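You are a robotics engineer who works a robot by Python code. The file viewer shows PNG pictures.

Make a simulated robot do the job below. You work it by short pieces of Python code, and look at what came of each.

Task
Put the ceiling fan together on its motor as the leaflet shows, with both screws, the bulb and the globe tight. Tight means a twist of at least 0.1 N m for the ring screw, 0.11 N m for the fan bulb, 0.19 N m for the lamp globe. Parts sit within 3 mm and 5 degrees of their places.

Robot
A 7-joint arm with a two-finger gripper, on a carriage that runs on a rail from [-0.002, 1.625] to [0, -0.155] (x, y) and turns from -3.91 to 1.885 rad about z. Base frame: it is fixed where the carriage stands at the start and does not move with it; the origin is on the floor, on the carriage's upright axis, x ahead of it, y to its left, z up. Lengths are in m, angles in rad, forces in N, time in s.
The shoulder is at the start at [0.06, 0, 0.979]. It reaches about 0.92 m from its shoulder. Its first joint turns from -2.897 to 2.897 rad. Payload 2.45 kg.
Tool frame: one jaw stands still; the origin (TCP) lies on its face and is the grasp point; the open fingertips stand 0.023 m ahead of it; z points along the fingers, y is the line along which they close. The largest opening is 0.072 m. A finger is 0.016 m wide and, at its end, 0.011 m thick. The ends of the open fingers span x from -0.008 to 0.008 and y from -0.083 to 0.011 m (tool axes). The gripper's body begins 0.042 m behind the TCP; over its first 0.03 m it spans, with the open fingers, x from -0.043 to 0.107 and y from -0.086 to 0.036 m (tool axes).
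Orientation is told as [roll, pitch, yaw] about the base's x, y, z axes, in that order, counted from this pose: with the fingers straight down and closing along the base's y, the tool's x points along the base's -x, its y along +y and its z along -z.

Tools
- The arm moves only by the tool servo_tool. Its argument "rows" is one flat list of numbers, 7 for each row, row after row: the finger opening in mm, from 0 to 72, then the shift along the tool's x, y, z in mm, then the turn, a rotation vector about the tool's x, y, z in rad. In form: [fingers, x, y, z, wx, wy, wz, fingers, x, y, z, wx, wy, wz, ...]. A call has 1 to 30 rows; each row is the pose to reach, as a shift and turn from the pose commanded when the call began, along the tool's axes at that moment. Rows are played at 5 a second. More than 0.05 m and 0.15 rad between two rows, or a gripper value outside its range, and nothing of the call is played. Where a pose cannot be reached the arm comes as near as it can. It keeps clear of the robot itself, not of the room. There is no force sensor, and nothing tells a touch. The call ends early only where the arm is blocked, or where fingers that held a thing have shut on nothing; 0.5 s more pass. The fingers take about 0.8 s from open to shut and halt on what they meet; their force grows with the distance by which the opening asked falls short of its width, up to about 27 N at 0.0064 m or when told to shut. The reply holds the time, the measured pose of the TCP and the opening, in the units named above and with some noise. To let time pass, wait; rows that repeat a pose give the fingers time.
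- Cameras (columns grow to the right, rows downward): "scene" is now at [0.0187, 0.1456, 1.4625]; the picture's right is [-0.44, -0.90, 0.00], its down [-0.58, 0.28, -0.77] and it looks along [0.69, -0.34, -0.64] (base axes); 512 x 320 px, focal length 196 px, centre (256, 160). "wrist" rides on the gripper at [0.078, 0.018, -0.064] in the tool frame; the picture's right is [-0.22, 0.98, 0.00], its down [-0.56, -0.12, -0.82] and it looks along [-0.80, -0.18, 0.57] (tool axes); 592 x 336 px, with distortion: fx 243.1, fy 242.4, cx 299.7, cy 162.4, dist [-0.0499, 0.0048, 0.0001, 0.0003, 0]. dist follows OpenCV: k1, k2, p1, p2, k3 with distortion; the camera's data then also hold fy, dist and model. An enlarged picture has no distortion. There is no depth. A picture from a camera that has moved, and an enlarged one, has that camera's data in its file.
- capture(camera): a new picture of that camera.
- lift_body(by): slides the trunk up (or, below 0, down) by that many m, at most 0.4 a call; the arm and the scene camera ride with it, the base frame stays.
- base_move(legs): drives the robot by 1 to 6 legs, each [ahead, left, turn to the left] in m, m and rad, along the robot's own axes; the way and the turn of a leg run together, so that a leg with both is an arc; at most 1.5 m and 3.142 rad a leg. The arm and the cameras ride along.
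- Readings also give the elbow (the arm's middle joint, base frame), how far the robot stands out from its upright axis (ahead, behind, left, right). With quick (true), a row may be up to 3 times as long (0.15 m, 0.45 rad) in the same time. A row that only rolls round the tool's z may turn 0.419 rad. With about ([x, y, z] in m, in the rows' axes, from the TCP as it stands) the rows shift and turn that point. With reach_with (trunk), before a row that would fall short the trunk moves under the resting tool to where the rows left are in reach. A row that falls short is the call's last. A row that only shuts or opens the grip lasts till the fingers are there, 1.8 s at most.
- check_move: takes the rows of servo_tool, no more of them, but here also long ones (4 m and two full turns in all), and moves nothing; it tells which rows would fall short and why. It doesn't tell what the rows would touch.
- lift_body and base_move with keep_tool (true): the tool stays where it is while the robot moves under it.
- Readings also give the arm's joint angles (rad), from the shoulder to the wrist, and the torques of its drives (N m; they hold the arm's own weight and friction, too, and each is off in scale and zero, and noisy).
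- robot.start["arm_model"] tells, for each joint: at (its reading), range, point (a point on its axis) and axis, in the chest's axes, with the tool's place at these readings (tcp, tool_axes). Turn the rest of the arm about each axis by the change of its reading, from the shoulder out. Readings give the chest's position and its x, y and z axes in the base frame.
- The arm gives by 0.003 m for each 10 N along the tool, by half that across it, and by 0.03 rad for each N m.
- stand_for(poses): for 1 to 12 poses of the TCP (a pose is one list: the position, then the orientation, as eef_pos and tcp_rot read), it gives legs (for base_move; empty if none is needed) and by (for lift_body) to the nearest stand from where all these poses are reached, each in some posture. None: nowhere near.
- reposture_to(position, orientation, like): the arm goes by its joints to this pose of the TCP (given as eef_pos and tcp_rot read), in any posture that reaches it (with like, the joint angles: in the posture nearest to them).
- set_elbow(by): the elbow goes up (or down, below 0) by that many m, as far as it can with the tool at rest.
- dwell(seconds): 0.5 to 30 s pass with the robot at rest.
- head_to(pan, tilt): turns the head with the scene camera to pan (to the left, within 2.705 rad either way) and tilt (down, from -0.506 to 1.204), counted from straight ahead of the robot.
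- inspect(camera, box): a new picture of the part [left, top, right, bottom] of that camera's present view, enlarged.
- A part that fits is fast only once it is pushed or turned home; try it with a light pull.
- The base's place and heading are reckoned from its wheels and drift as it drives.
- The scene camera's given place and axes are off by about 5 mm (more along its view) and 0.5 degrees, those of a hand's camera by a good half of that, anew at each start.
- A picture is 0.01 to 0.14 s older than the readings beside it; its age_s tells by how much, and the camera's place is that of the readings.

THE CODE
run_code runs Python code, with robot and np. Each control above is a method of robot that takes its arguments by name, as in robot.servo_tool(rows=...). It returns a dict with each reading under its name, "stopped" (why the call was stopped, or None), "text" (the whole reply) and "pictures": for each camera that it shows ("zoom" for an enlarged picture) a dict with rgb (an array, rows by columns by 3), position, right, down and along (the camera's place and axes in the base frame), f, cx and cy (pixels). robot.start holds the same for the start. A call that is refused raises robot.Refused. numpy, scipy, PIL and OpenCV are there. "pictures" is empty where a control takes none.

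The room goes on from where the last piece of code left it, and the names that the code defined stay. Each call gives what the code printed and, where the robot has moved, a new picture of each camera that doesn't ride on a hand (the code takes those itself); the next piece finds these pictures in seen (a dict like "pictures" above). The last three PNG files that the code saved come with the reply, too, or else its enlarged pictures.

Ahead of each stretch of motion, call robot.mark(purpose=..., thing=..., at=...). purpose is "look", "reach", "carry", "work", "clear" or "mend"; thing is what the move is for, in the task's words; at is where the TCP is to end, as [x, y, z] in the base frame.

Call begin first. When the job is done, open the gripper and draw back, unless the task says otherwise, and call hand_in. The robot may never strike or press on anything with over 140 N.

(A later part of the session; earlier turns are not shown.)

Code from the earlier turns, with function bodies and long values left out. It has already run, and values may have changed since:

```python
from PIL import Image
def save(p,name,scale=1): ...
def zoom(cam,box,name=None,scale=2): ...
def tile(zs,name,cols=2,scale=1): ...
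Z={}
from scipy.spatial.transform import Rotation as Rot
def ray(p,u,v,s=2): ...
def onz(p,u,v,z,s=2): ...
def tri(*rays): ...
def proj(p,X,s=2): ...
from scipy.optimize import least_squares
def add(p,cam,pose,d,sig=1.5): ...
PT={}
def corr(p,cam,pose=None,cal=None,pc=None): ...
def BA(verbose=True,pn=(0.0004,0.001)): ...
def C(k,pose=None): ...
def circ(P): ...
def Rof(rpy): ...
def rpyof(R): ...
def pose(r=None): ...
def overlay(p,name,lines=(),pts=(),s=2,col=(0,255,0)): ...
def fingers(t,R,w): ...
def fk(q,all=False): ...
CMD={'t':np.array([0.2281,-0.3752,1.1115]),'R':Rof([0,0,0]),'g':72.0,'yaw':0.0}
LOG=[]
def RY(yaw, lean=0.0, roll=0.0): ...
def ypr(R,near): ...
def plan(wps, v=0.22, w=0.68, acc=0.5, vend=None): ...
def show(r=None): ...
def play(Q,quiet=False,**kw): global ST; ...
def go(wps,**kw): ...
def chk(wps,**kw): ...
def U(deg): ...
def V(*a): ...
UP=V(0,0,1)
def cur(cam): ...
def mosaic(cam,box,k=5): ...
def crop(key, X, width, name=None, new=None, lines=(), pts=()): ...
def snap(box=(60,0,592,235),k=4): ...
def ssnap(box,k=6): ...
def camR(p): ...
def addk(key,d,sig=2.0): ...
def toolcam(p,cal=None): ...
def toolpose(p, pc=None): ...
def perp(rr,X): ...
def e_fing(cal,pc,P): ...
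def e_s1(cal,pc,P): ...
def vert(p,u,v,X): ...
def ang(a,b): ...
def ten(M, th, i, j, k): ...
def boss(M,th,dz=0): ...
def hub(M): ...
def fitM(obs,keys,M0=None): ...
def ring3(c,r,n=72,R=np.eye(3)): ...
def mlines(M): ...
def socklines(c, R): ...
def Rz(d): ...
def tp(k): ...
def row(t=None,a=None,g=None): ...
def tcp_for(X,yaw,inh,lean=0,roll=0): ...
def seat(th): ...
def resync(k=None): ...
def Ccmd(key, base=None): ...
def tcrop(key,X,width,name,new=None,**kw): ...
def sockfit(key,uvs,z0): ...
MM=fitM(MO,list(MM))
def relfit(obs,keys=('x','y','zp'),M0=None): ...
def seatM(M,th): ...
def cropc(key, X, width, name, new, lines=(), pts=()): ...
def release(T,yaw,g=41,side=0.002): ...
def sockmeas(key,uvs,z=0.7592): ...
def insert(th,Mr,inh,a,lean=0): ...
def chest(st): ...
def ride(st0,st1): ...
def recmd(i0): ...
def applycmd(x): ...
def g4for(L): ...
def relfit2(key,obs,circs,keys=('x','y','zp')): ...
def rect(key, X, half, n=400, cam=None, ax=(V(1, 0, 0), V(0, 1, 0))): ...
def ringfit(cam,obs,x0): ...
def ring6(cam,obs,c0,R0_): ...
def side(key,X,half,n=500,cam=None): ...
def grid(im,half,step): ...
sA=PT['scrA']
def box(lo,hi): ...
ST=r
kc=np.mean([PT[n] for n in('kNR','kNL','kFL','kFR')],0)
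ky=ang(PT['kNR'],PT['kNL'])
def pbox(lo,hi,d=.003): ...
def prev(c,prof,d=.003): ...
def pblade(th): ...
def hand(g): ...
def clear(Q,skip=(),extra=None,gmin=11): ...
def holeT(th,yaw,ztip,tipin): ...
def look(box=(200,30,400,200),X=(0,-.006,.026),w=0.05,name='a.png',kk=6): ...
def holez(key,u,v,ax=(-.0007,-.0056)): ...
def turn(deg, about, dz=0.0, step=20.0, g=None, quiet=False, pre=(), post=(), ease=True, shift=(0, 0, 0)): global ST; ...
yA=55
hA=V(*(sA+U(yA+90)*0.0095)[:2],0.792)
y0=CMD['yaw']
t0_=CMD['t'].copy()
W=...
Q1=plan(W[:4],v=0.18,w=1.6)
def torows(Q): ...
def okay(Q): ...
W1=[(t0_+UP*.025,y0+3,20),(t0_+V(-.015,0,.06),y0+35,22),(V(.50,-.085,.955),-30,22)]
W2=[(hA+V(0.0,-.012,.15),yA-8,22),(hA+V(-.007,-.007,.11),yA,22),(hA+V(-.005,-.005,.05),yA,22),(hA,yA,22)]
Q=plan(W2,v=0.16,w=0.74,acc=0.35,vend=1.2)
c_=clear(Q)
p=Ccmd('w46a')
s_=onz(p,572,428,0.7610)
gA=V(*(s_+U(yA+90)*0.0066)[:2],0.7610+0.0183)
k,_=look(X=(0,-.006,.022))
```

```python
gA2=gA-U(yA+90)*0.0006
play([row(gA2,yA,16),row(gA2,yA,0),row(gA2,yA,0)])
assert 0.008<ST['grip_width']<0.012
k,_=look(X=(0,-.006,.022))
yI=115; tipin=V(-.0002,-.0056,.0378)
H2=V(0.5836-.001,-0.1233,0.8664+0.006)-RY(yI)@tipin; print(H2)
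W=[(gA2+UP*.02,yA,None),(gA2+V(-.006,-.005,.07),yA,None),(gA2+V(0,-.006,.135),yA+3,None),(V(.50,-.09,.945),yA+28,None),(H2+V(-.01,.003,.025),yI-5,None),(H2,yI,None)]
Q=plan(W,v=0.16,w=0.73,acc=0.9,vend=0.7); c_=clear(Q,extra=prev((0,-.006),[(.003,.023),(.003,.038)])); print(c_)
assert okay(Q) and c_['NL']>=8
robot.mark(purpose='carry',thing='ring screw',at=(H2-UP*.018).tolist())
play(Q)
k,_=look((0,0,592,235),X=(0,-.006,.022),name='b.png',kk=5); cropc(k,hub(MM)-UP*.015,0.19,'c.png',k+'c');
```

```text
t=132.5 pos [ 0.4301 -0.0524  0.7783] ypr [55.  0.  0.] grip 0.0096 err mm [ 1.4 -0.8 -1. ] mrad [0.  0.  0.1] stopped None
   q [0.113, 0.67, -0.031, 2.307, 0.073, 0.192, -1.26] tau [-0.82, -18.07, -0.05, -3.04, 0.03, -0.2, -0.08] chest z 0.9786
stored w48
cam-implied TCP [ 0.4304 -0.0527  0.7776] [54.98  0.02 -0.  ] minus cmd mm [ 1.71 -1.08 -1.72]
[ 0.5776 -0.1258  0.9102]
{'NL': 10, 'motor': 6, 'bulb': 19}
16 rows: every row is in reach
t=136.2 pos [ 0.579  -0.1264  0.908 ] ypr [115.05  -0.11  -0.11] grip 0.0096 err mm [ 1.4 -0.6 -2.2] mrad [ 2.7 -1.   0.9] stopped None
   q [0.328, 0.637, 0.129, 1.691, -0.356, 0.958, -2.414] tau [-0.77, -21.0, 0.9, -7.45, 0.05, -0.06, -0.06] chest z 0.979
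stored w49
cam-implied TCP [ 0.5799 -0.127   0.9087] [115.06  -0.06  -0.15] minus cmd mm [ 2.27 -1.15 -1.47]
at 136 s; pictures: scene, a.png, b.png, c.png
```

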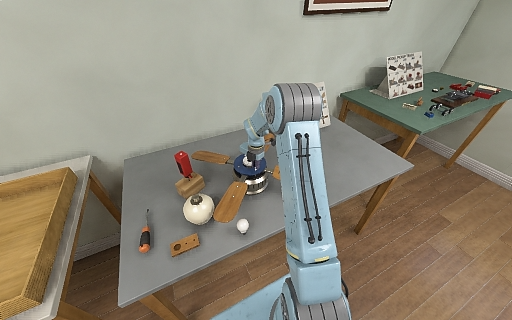

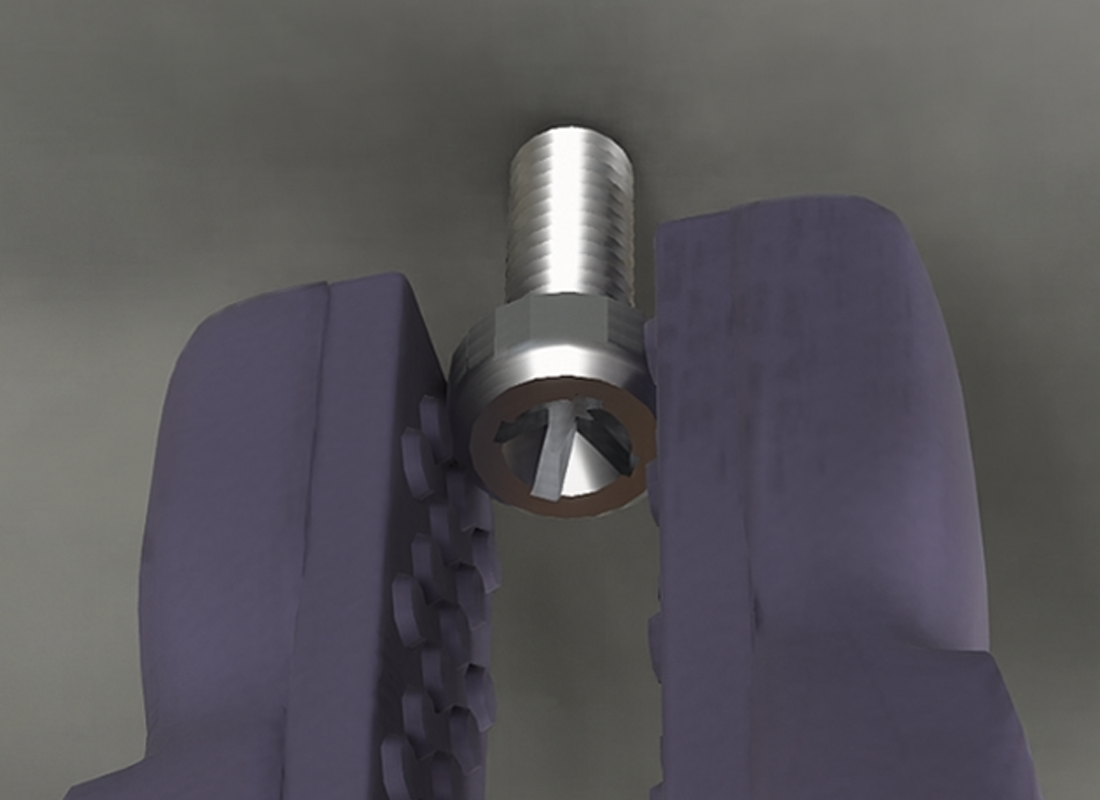

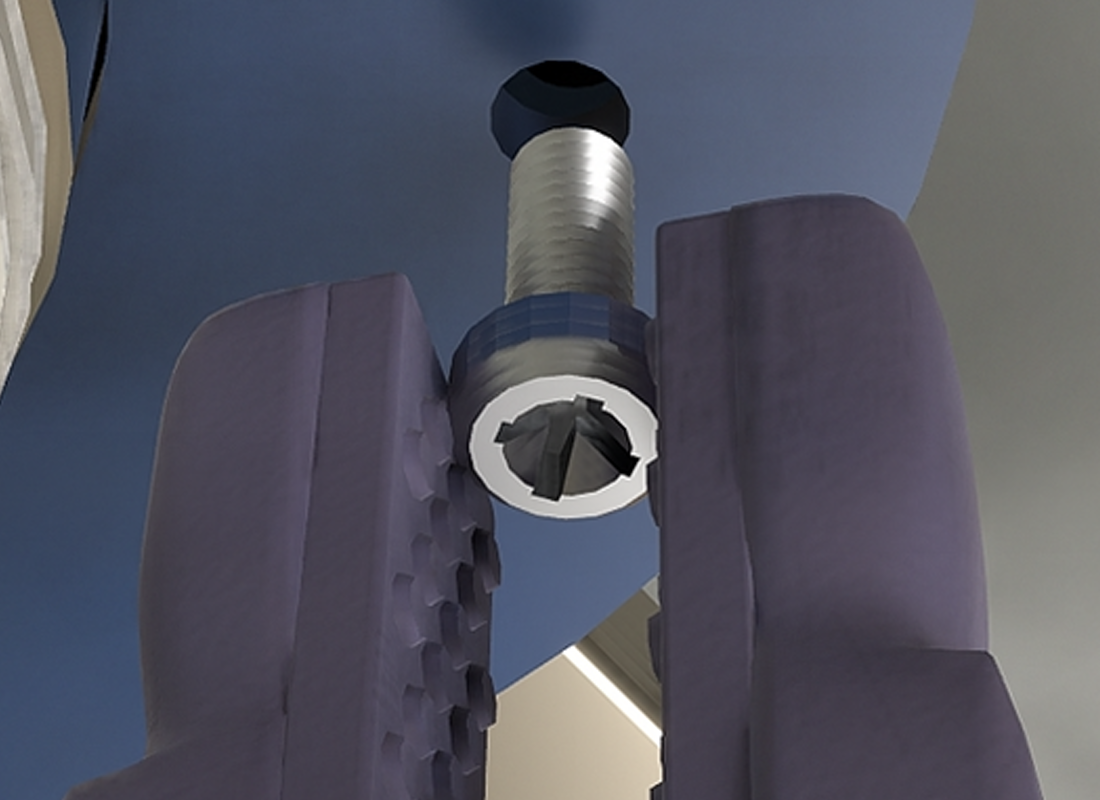

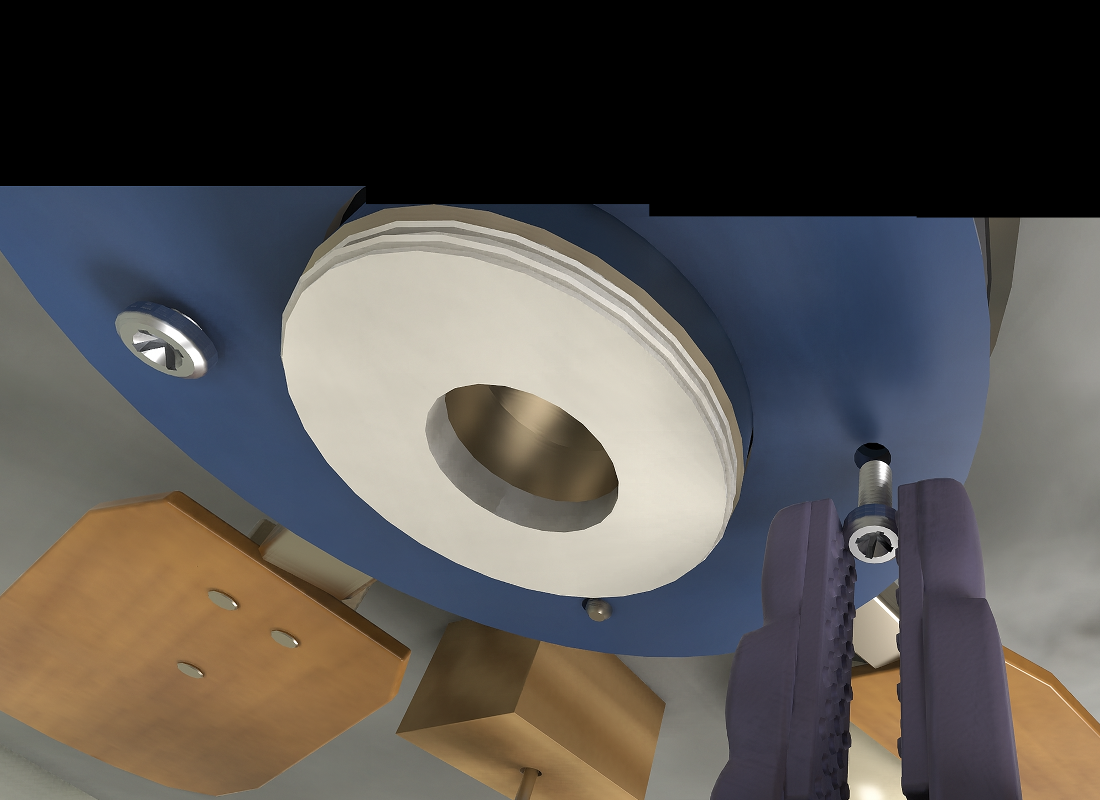

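```python
p=Ccmd('w49c'); pa=Ccmd('w49a')
def f(x):
    c=x[:3]; return np.r_[[(np.linalg.norm(onz(p,u,v,c[2])-c)-.0755)/.0002 for u,v in[(0,249),(107,378),(300,540),(480,628),(662,658),(990,330),(984,225)]],(proj(pa,c+U(180.3)*.057)[0]-(560,116))/4,(proj(p,c+U(90.3)*.057)[0]-(597,605))/2]
s=least_squares(f,V(.64,-.123,.867),x_scale=.001); print(s.x,f(s.x).round(1)); hole=onz(pa,560,116,s.x[2]); print(hole,np.linalg.norm(onz(pa,490,116,s.x[2])-onz(pa,631,114,s.x[2])))
pc=toolcam(Z['w49a']); head=onz(pc,567,448,.0186); tip=(onz(pc,510,178,.0373)+onz(pc,633,178,.0373))/2; print(head,tip)
tn=CMD['t']+RY(115.05,-.08,-.13)@tip; d=hole-tn; print('hole - tip',d*1000)
assert np.linalg.norm(d[:2])<.002
H2=CMD['t']+V(d[0],d[1],0); d0=-d[2]*1000
robot.mark(purpose='carry',thing='ring screw',at=(H2-UP*(d0+12.4)/1000).tolist())
play([row(H2-UP*z/1000,yI) for z in(1,d0-1,d0+1,d0+3.5,d0+6,d0+8.5,d0+10.5,d0+11.7,d0+12.4)])
k,_=look()
```

```text
[ 0.6391 -0.1229  0.8682] [-1.9 -4.   1.6  6.1 -2.2 -1.4  5.   3.5  2.1  1.4  2.7]
[ 0.5829 -0.1236  0.8682] 0.007024734852845982
[ 0.0001 -0.0051  0.0186] [ 0.0001 -0.0051  0.0373]
hole - tip [ 0.5913  0.0838 -4.7044]
t=138.3 pos [ 0.5783 -0.126   0.8918] ypr [115.05  -0.11  -0.11] grip 0.0096 err mm [ 0.1 -0.2 -1.3] mrad [ 2.7 -1.   0.9] stopped None
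   q [0.328, 0.66, 0.129, 1.707, -0.349, 0.911, -2.395] tau [0.12, -22.75, 1.92, -7.32, 0.15, -0.1, -0.07] chest z 0.979
stored w50
cam-implied TCP [ 0.5794 -0.1258  0.893 ] [115.07  -0.09  -0.09] minus cmd mm [ 1.2  -0.03 -0.14]
at 138 s; pictures: scene, a.png
```

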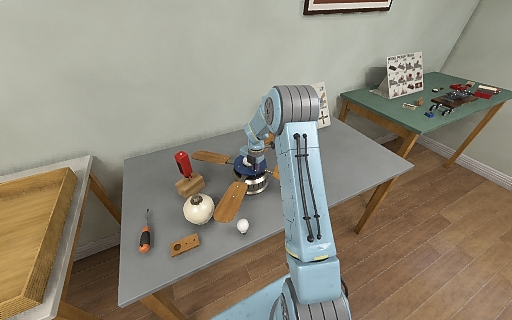

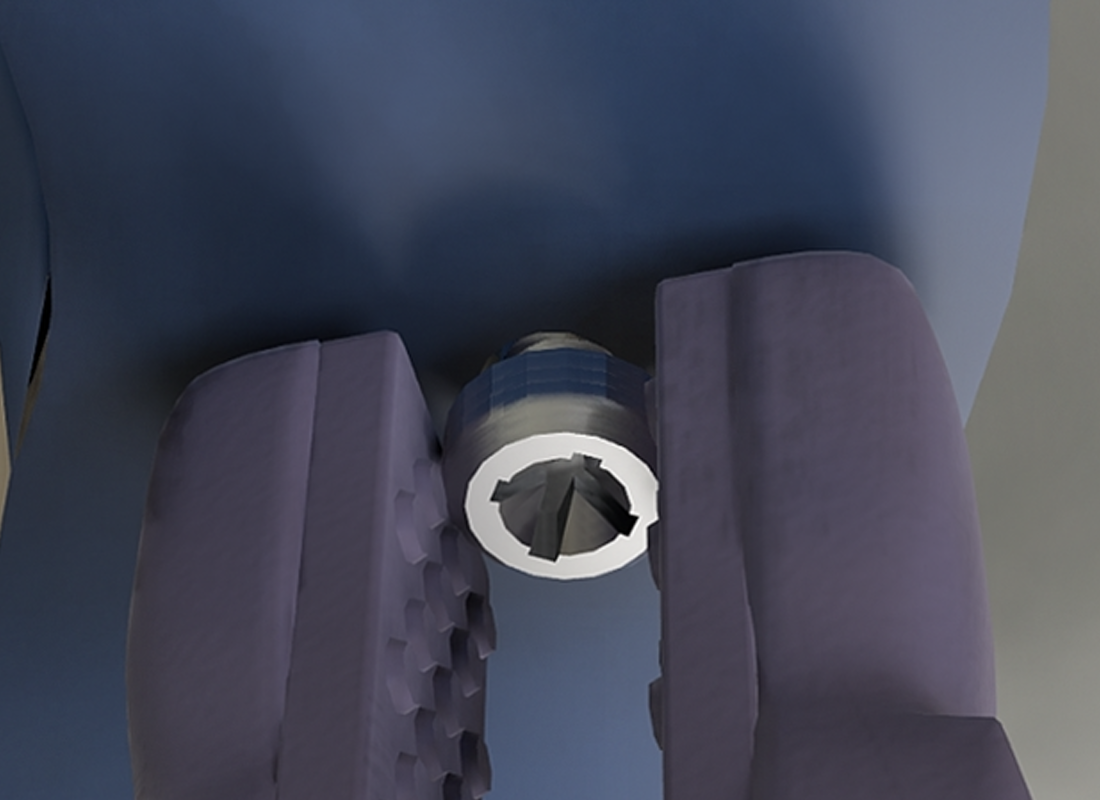

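```python
robot.mark(purpose='work',thing='ring screw',at=CMD['t'].tolist())
turn(250,(0.0001,-.0052),dz=0.0012,step=18)
k,_=look((0,0,592,235),kk=5); save(cur('wrist'),'b.png',2)
```

```text
t=141.7 pos [ 0.5861 -0.1275  0.891 ] ypr [-135.1    -0.11    0.23] grip 0.0096 err mm [-0.5 -0.1 -0.9] mrad [-4.2 -1.4 -1.8] stopped None
   q [-0.398, 0.963, -1.082, 1.674, 0.572, 1.309, 1.03] tau [-0.51, -22.18, -9.55, -7.45, 0.67, -0.29, -0.03] chest z 0.9789
   allow [3.142, -5.411]
stored w51
cam-implied TCP [ 0.586  -0.129   0.8906] [-135.16   -0.14    0.19] minus cmd mm [-0.59 -1.55 -1.26]
at 142 s; pictures: scene, a.png, b.png
```

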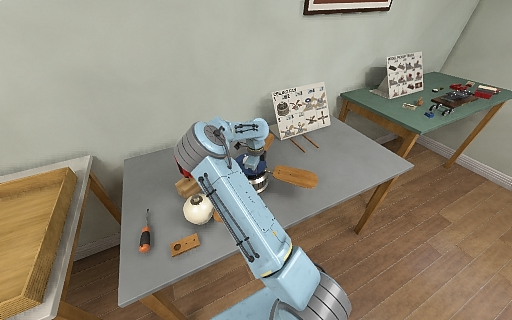

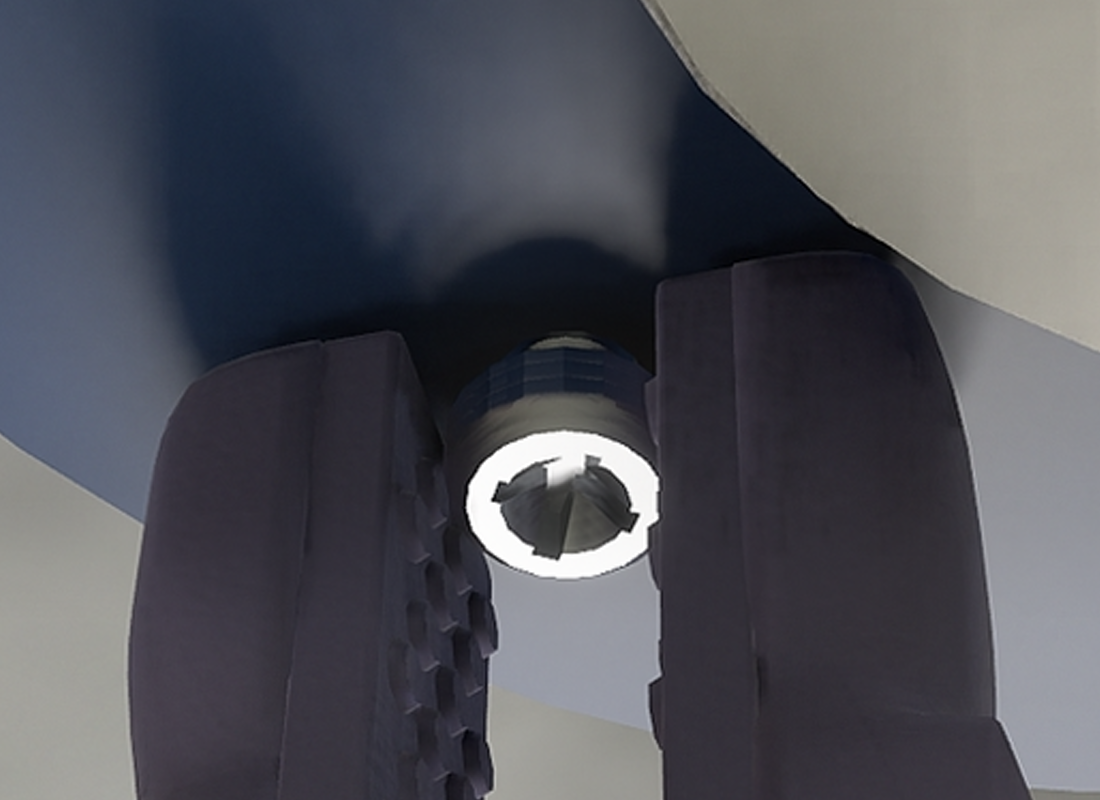

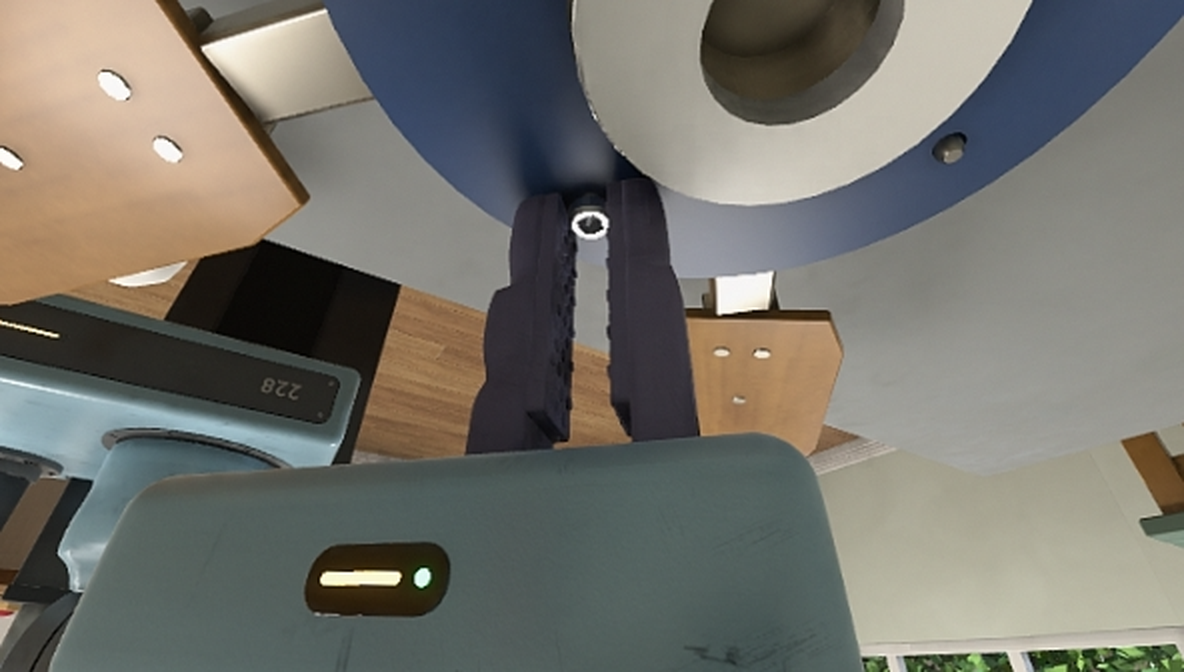

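```python
t0_=CMD['t'].copy(); y0=CMD['yaw']
robot.mark(purpose='clear',thing='ring screw',at=(t0_+UP*.12).tolist())
play([row(t0_,y0,19),row(t0_+U(y0+90)*.001,y0,19)])
st0=ST; ST=robot.lift_body(by=0.12); ride(st0,ST); show(); iB=len(LOG)
yD=ky-180; dtop=V(0.7133,0.1528,0.9657)
gD=dtop+U(yD+90)*0.0175+U(yD+180)*0.010-UP*0.034; print(gD)
robot.mark(purpose='reach',thing='screwdriver',at=gD.tolist())
hD=gD+U(yD+90)*0.005+UP*0.072
W=[(V(0.66,0.04,1.022),yD-18,48),(hD+V(-.006,-.012,.018),yD-1,50),(hD,yD,50)]
Q=plan(W,v=0.2,w=0.73,vend=0.7); c_=clear(Q); print(c_)
assert okay(Q) and c_['driver']>=10; play(Q)
k=snap((0,0,592,235)); tp(k)
def dlines(top,yaw): return [np.array(l)@Rz(yaw).T+top for l in box((-.021,-.017,-.11),(.021,.017,0))]
cropc(k,dtop-UP*.02,0.15,'a.png',k+'a',lines=dlines(dtop,ky),pts=[dtop]); save(cur('wrist'),'b.png',2)
```

```text
t=142.5 pos [ 0.5882 -0.1279  0.8911] ypr [-134.93   -0.11    0.23] grip 0.0186 err mm [ 0.9  0.2 -0.8] mrad [-4.2 -1.4  1.2] stopped None
   q [-0.396, 0.963, -1.079, 1.67, 0.574, 1.306, 1.026] tau [-0.59, -21.65, -8.56, -4.89, 0.04, -0.04, -0.07] chest z 0.9789
t=144.5 pos [ 0.5886 -0.1293  1.0102] ypr [-134.7    -0.06    0.11] grip 0.0186 err mm [ 0.3 -0.8 -2.5] mrad [-2.1 -0.7  5.2] stopped None
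   q [-0.398, 0.974, -1.091, 1.669, 0.581, 1.318, 1.012] tau [-1.13, -21.78, -9.35, -5.52, -0.03, 0.19, -0.05] chest z 1.0997
[0.7236 0.1701 0.9317]
{'driver': 16}
14 rows: every row is in reach
t=147.8 pos [0.7275 0.1719 1.004 ] ypr [-60.45   0.11   0.06] grip 0.0487 err mm [-0.5 -0.7  0.3] mrad [2.2 0.1 3.1] stopped None
   q [-0.503, 1.148, -0.724, 0.871, 0.216, 1.56, 0.552] tau [-0.45, -27.83, -5.14, -7.18, -0.03, 0.12, -0.05] chest z 1.0997
stored w52
cam-implied TCP [0.7266 0.1712 1.0036] [-60.56   0.16  -0.11] minus cmd mm [-1.42 -1.39 -0.09]
at 148 s; pictures: scene, a.png, b.png
```

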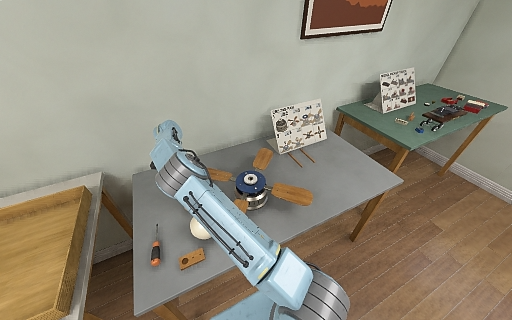

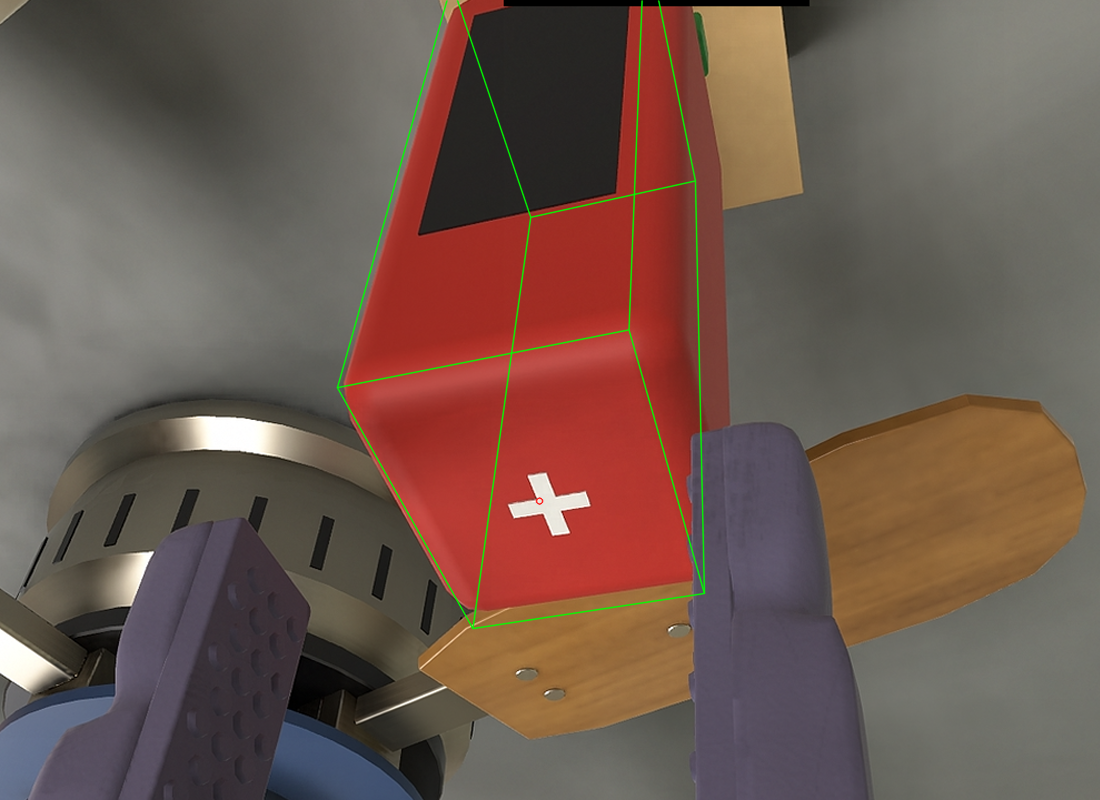

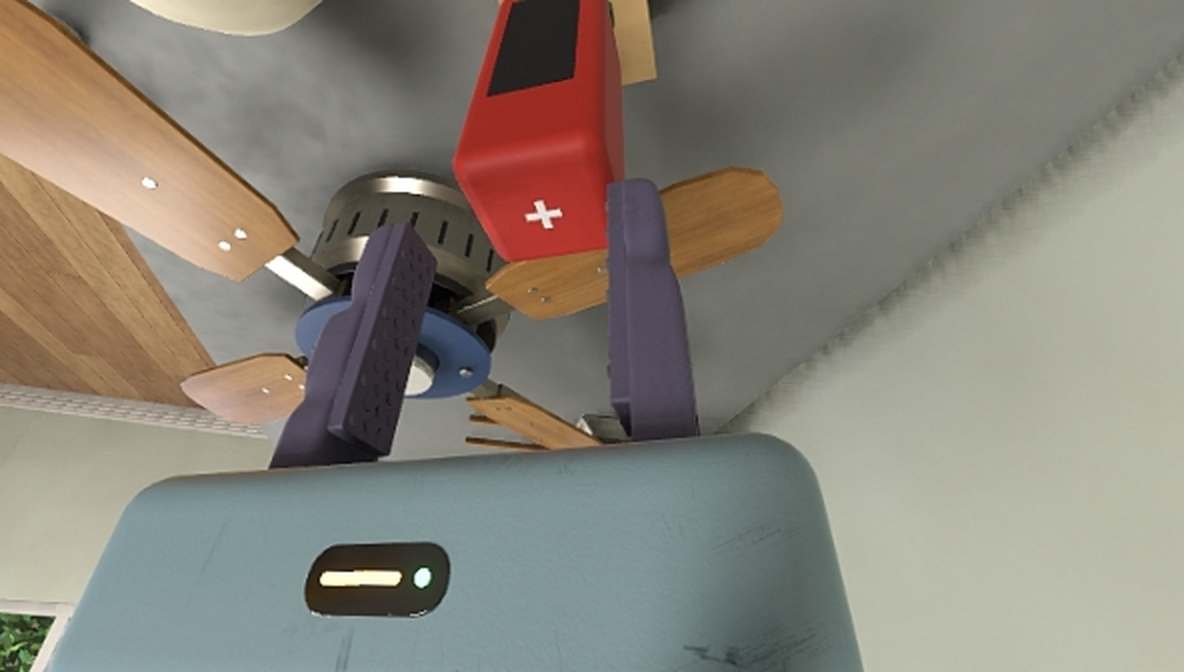

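```python
p=Ccmd('w52a'); dtop=onz(p,550,505,0.966); print(dtop)
def onplane(p,u,v,X,n):
    o,d=ray(p,u,v); return o+d*((np.array(X)-o)@n)/(d@n)
bp=[onplane(p,u,v,dtop+U(ky)*.021,U(ky)) for u,v in[(418,235),(616,191),(474,16),(629,10)]]; print([(Rz(ky).T@(b-dtop)*1000).round(1) for b in bp])
print('yaw',ang(onz(p,418,235,.935),onz(p,616,191,.935))+90,ang(onz(p,511,512,.966),onz(p,589,498,.966))+90)
for u,v,sx in[(420,95,1),(350,350,1),(722,200,-1),(728,400,-1)]:
    o,d=ray(p,u,v); o=Rz(ky).T@(o-dtop); d=Rz(ky).T@d; n=V(-d[1],d[0],0); n/=np.linalg.norm(n); h=o@n; n*=np.sign(h); h=abs(h)
    print('half width',((h-.005-abs(n[0])*.016)/abs(n[1])+.005)*1000)
gD=dtop+U(yD+90)*0.0198+U(yD+180)*0.0095-UP*0.034
robot.mark(purpose='reach',thing='screwdriver',at=gD.tolist())
go([(gD+UP*.05+U(yD+90)*.005,yD,54),(gD+UP*.008+U(yD+90)*.003,yD,54),(gD+U(yD+90)*.0008,yD,50)],v=0.09)
k,_=look((60,0,450,235),X=(-.0,-.019,.02),w=0.14,kk=4)
```

```text
[0.7147 0.1528 0.966 ]
[array([ 21. ,  13.2, -31. ]), array([ 21. , -13.2, -31. ]), array([ 21. ,  12.8, -96.1]), array([ 21. , -13.6, -83.3])]
yaw 119.37334676620657 119.9685177651859
half width 21.35381964522385
half width 21.04981996480184
half width 21.430007605939636
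half width 20.87582408331081
t=149.6 pos [0.7289 0.1703 0.9315] ypr [-60.45   0.11   0.06] grip 0.0497 err mm [ 1.  -0.9 -0.5] mrad [2.2 0.1 3.1] stopped None
   q [-0.501, 1.23, -0.686, 0.916, 0.302, 1.405, 0.586] tau [-0.37, -27.57, -5.5, -6.12, -0.12, 0.19, -0.04] chest z 1.0997
stored w53
cam-implied TCP [0.727  0.17   0.9311] [-60.58   0.11   0.06] minus cmd mm [-0.99 -1.2  -0.87]
at 150 s; pictures: scene, a.png
```

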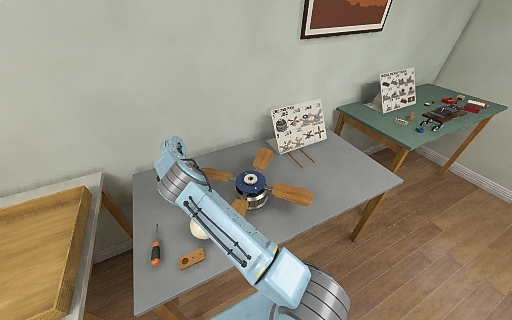

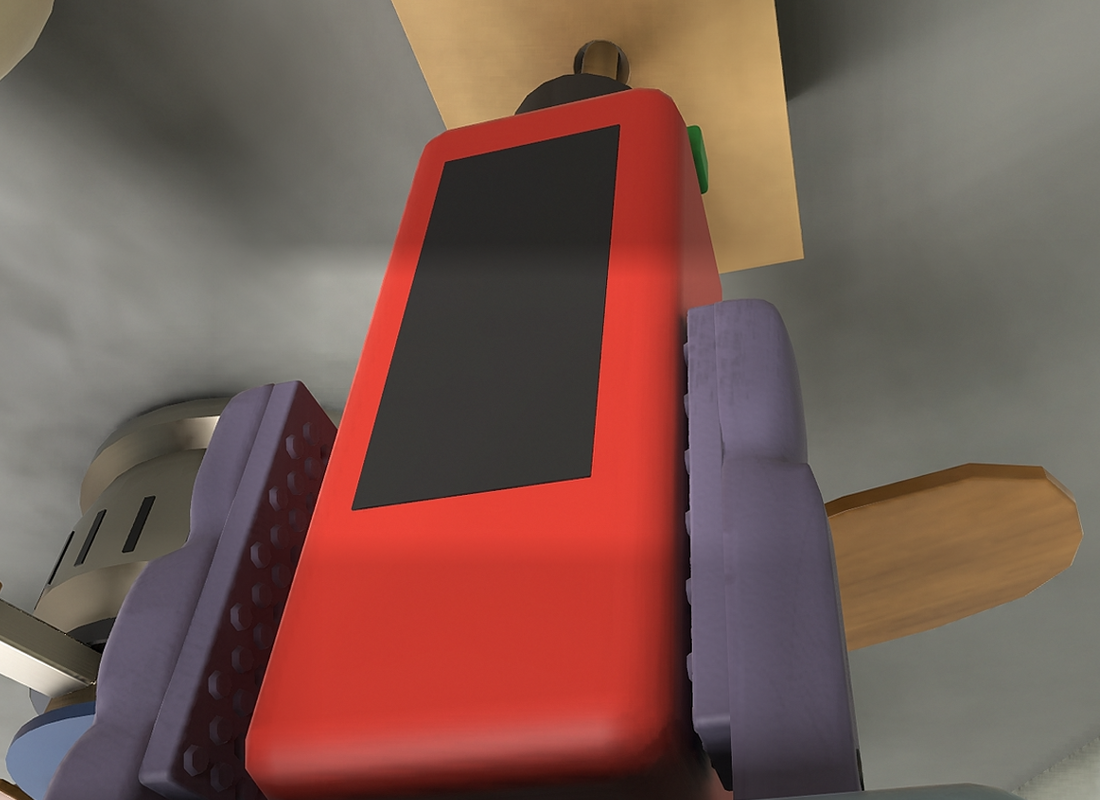

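```python
gD=CMD['t']+U(yD+90)*0.0012
play([row(gD,yD,48),row(gD,yD,0),row(gD,yD,0)])
k,_=look((60,0,450,235),X=(-.0,-.019,.02),w=0.14,kk=5); tcrop(k,(-.0095,-.021,.125),0.08,'b.png',k+'b');
```

```text
t=150.5 pos [0.7281 0.171  0.9302] ypr [-60.45   0.11   0.17] grip 0.0414 err mm [-0.9 -0.8 -1.8] mrad [ 3.2 -1.6  3.1] stopped None
   q [-0.501, 1.232, -0.686, 0.913, 0.302, 1.403, 0.588] tau [-0.37, -28.76, -5.12, -6.28, 0.01, -0.06, -0.08] chest z 1.0997
stored w54
cam-implied TCP [0.728  0.1708 0.9311] [-60.47   0.14   0.13] minus cmd mm [-1.03 -0.98 -0.93]
at 151 s; pictures: scene, a.png, b.png
```

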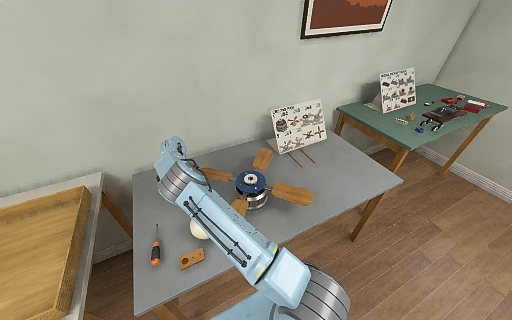

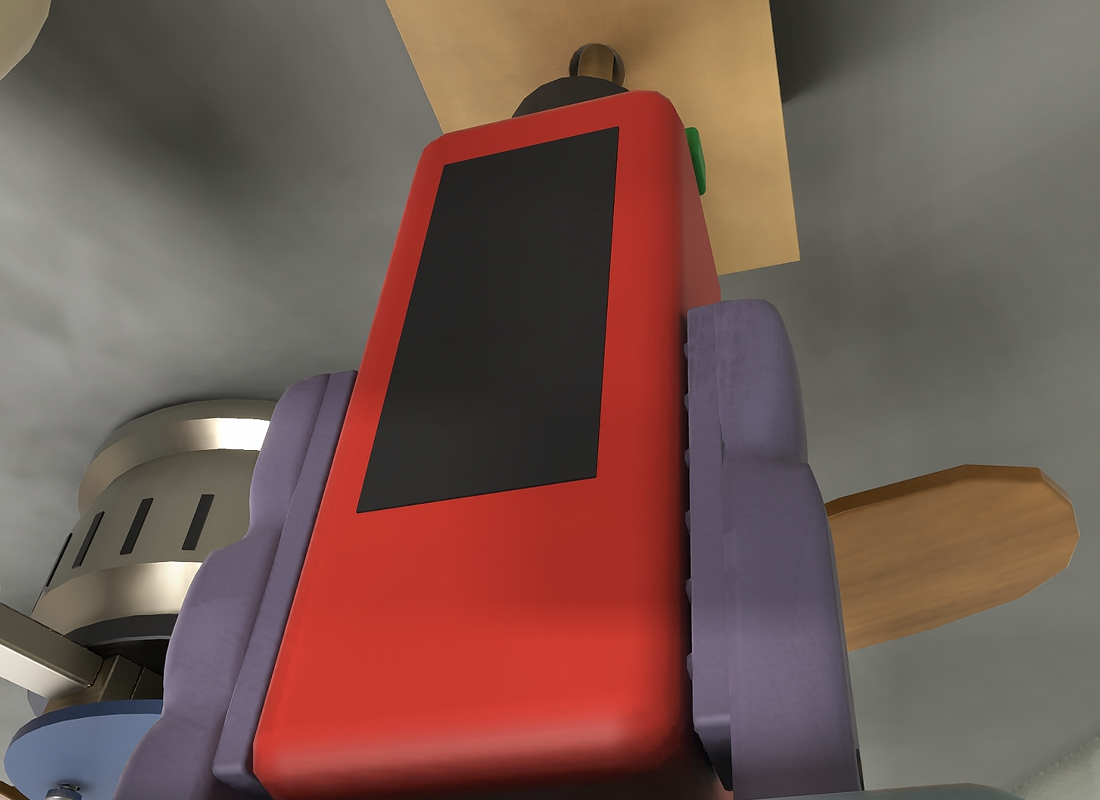

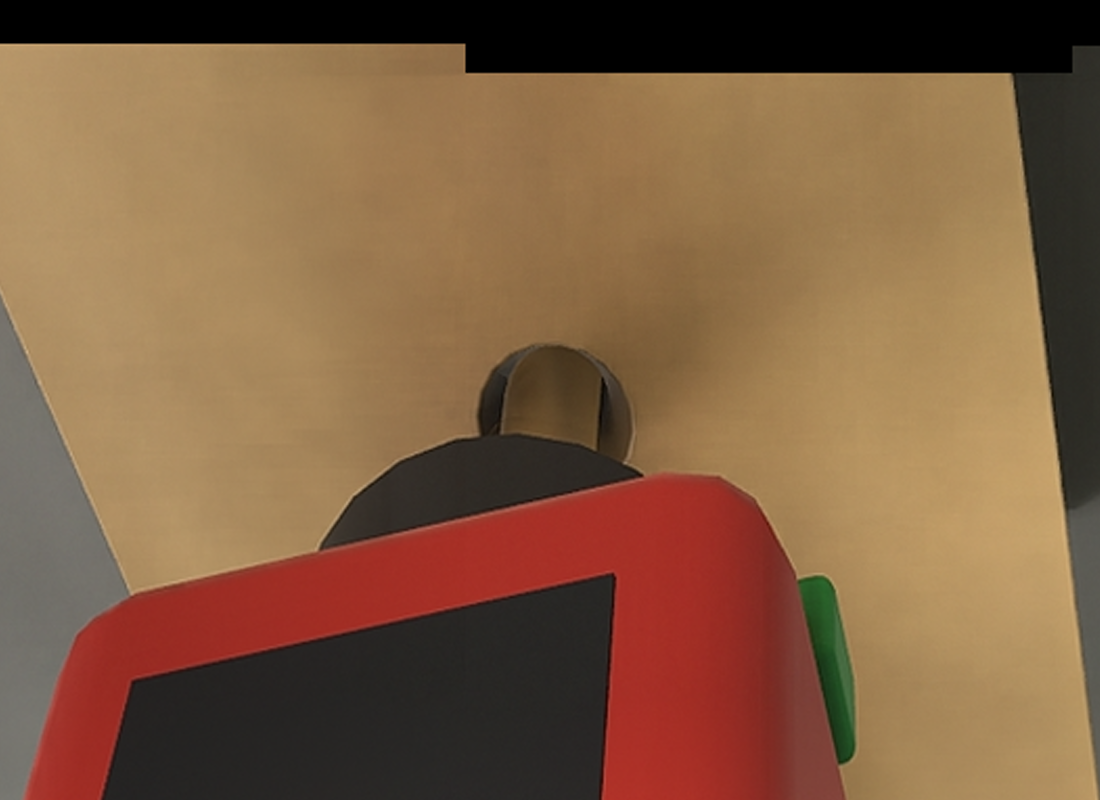

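```python
gDret=CMD['t'].copy(); axD=V(-.0097,-.0212,0.191)
sF=V(0.6972,-0.1238,0.8715); sN=V(0.5829,-0.1237,0.8722)
yW=30; HF=sF+UP*0.014-RY(yW)@axD; print(HF)
DRV=np.concatenate([prev(axD,[(.003,.1),(.003,.191)]),pbox((-.031,-.057,.075),(.012,.005,.103))])
W=[(gD+UP*.04,yD,None),(gD+UP*.085,yD,None),(gD+V(-.008,-.03,.135),yD+12,None),(V(.695,0.0,1.092),yW-25,None),(HF+V(0,.012,.012),yW-1,None),(HF,yW,None)]
Q=plan(W,v=0.15,w=0.73,acc=1.0,vend=0.8); c_=clear(Q[5:],skip=('driver',),extra=DRV); print(c_)
assert okay(Q)
robot.mark(purpose='carry',thing='screwdriver',at=(HF-UP*.02).tolist())
play(Q)
k,_=look((0,0,592,235),X=(-.0095,-.021,.16),w=0.1,kk=5); save(cur('wrist'),'b.png',2)
ks=ssnap([200,120,300,215]); crop(ks,sF+V(-.03,0,.02),0.2,'c.png',ks+'a',pts=[sF,sN]);
```

```text
[ 0.6782 -0.1103  1.0765]
{'FL': 37, 'motor': 21, 'block': 35}
20 rows: every row is in reach
t=155.0 pos [ 0.6776 -0.1103  1.0749] ypr [29.91 -0.23  0.11] grip 0.0414 err mm [-0.6 -0.  -1.6] mrad [ 3.7 -2.5 -1.6] stopped None
   q [0.0, 0.815, -0.346, 1.21, -0.113, 1.372, -1.258] tau [-0.78, -27.31, -3.15, -9.33, -0.03, -0.39, 0.0] chest z 1.0992
stored w55
cam-implied TCP [ 0.6771 -0.1099  1.0751] [29.88 -0.18  0.17] minus cmd mm [-1.06  0.43 -1.41]
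stored s8
at 155 s; pictures: scene, a.png, b.png, c.png
```

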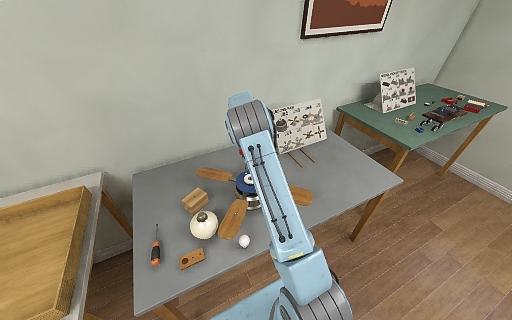

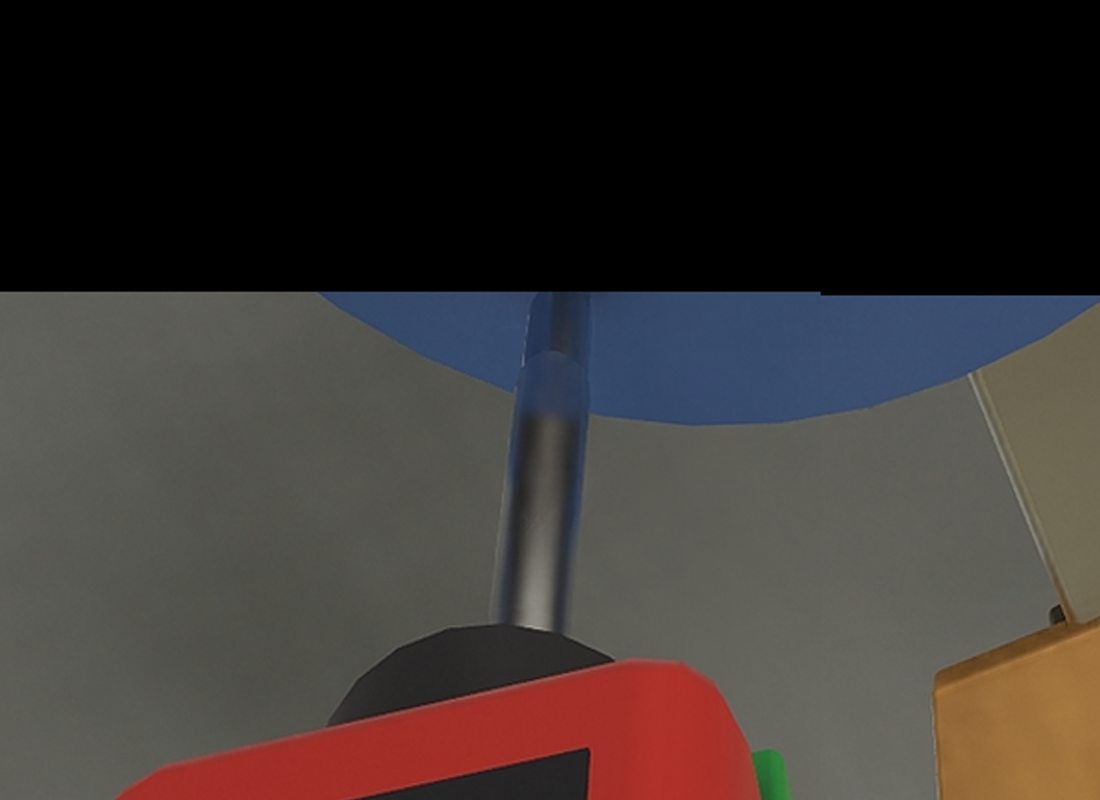

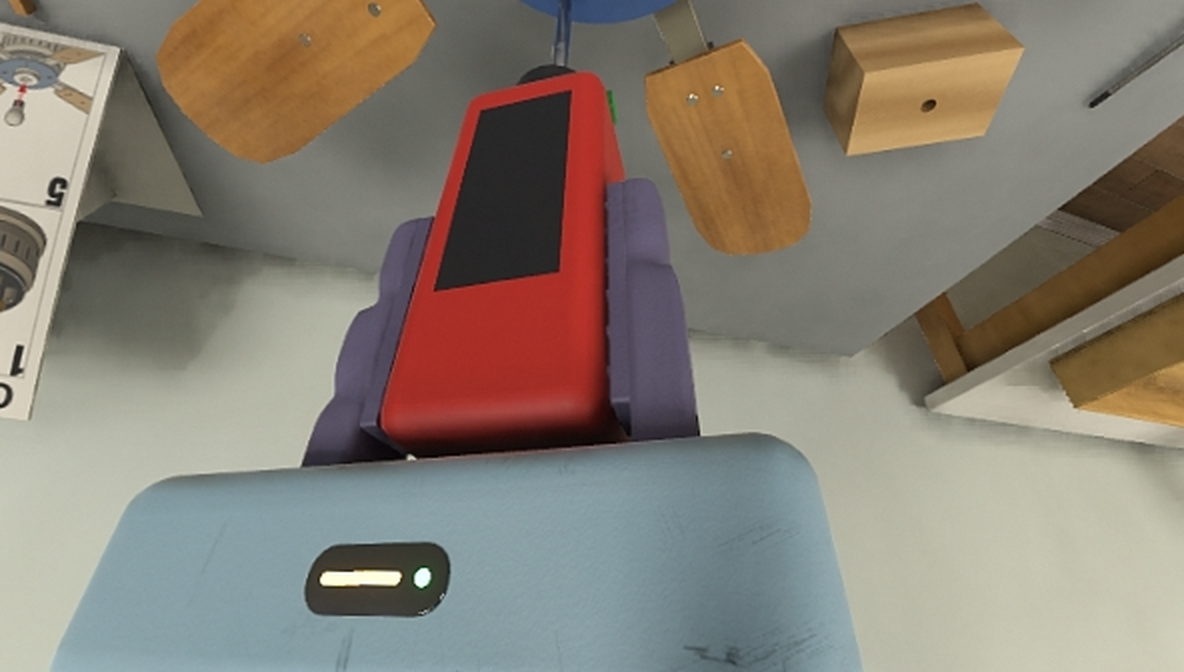

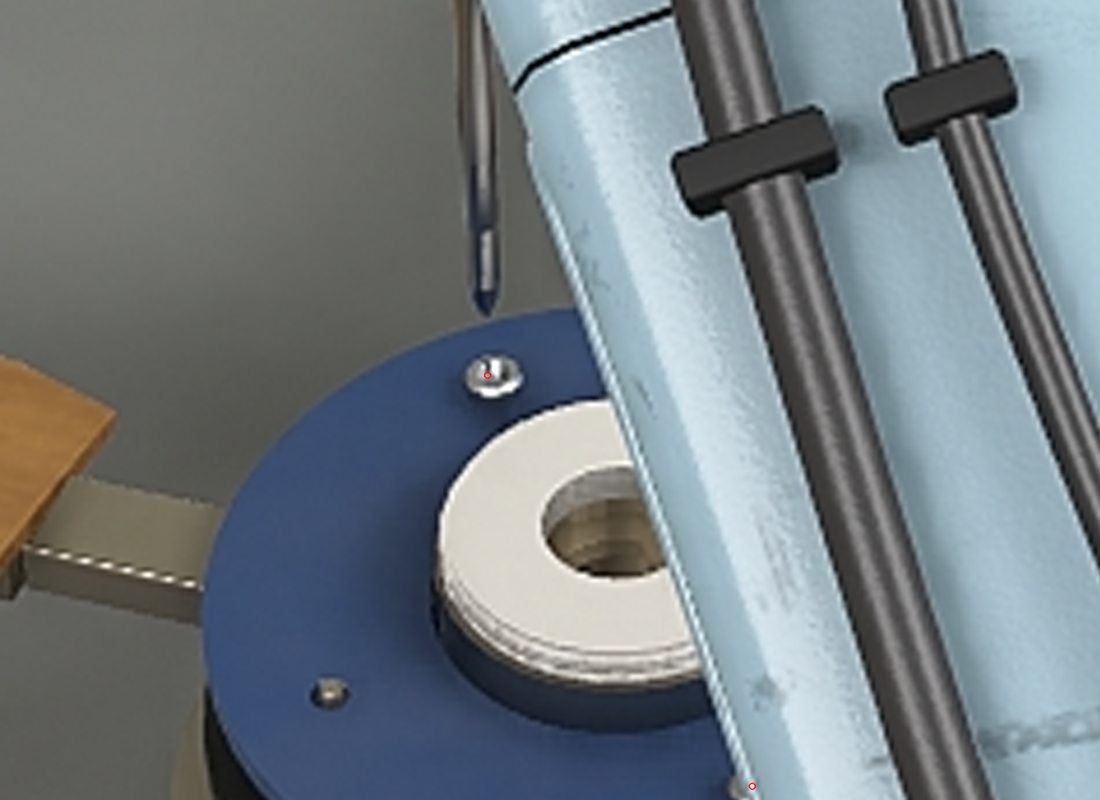

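```python
p=Ccmd('w54b'); hc=onz(p,556,417,0.8095+0.001); R54=camR(p)@camR(toolcam(Z['w54b'])).T
hin=R54.T@(hc-gDret); vin=R54.T@-UP; print('hole in tool',hin,'down in tool',vin)
pc=toolcam(Z['w55a'])
sh=[onplane(pc,u,v,V(hin[0],0,0),V(1,0,0)) for u,v in[(528,615),(553,380),(560,320)]]; print('shaft',sh)
p=Ccmd('w55a'); R55=camR(p)@camR(pc).T
for zz in(0.8668,0.8678): 
    P=np.array([onz(p,u,v,zz) for u,v in[(318,292),(428,358),(500,389),(600,415),(700,426),(780,422),(875,405),(965,374),(1040,338),(1098,300)]])
    s=least_squares(lambda c:np.linalg.norm(P[:,:2]-c,axis=1)-.0754,[.64,-.124]); print(zz,'ring centre',s.x,(s.fun*1000).round(1),'screw',s.x+U(.3)[:2]*.057)
tipD=hin+vin*(0.190-hin[2]); print('tip in tool',tipD,'tip now',CMD['t']+R55@tipD)
c=C('s8a'); sc_=onz(c,493,372,0.8715); X,e=vert(c,486,317,sc_); o,d=ray(c,486,317); print('scene: screw',sc_,'tip height',X[2]-sc_[2],'lateral',(o+d*((X-o)@d)-V(*sc_[:2],X[2]))*1000)
cropc('w55',V(*kc[:2],.79),0.22,'a.png','w55k',pts=[PT[n] for n in('kNR','kNL','kFL','kFR')]);
```

```text
hole in tool [-0.0091 -0.0203  0.1214] down in tool [-0.0017 -0.0023  1.    ]
shaft [array([-0.0091, -0.021 ,  0.1208]), array([-0.0091, -0.0207,  0.1629]), array([-0.0091, -0.0206,  0.1755])]
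0.8668 ring centre [ 0.6429 -0.1243] [-0.1 -0.   0.1 -0.   0.  -0.   0.   0.   0.1 -0.1] screw [ 0.6999 -0.124 ]
0.8678 ring centre [ 0.6425 -0.1244] [-0.1 -0.   0.1 -0.   0.1 -0.   0.   0.   0.1 -0.1] screw [ 0.6995 -0.1241]
tip in tool [-0.0092 -0.0204  0.19  ] tip now [ 0.6966 -0.1227  0.8865]
scene: screw [ 0.6976 -0.1251  0.8715] tip height 0.014343237850051316 lateral [0.2852 0.7184 0.    ]
at 155 s; pictures: a.png
```

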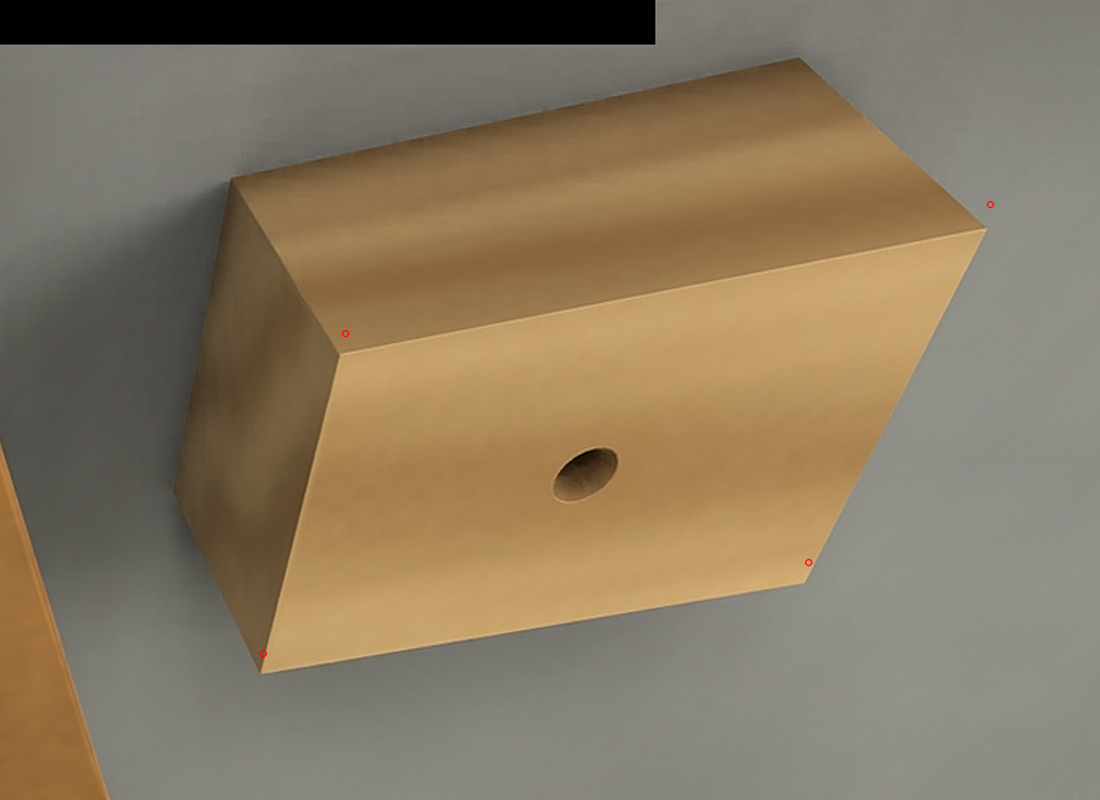

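```python
HF=CMD['t']+V(0.0026,-0.0017,0)
go([(HF-UP*.006,yW,None),(HF-UP*.0135,yW,None)],v=0.025)
def both(X,w=0.06):
    k,im=look((200,0,400,120),X=(-.0095,-.021,.15),w=0.07,name=None)
    uv=proj(corr(cur('scene'),'s'),X,1)[0]; ks=ssnap([uv[0]-43,uv[1]-27,uv[0]+43,uv[1]+27])
    im2=crop(ks,X,w,None,ks+'a'); Image.fromarray(im).save('a.png'); Image.fromarray(im2).save('b.png'); return k,ks
both(sF+UP*.005)
```

```text
t=156.5 pos [ 0.6798 -0.1133  1.0617] ypr [29.91 -0.23  0.  ] grip 0.0414 err mm [-1.  -1.3 -1.3] mrad [ 2.  -3.5 -1.6] stopped None
   q [0.007, 0.834, -0.34, 1.211, -0.101, 1.346, -1.253] tau [-0.55, -27.2, -2.87, -9.37, 0.01, -0.42, -0.04] chest z 1.0992
stored w56
cam-implied TCP [ 0.6804 -0.113   1.0618] [29.88 -0.22  0.09] minus cmd mm [-0.38 -1.02 -1.23]
stored s9
at 157 s; pictures: scene, a.png, b.png
```

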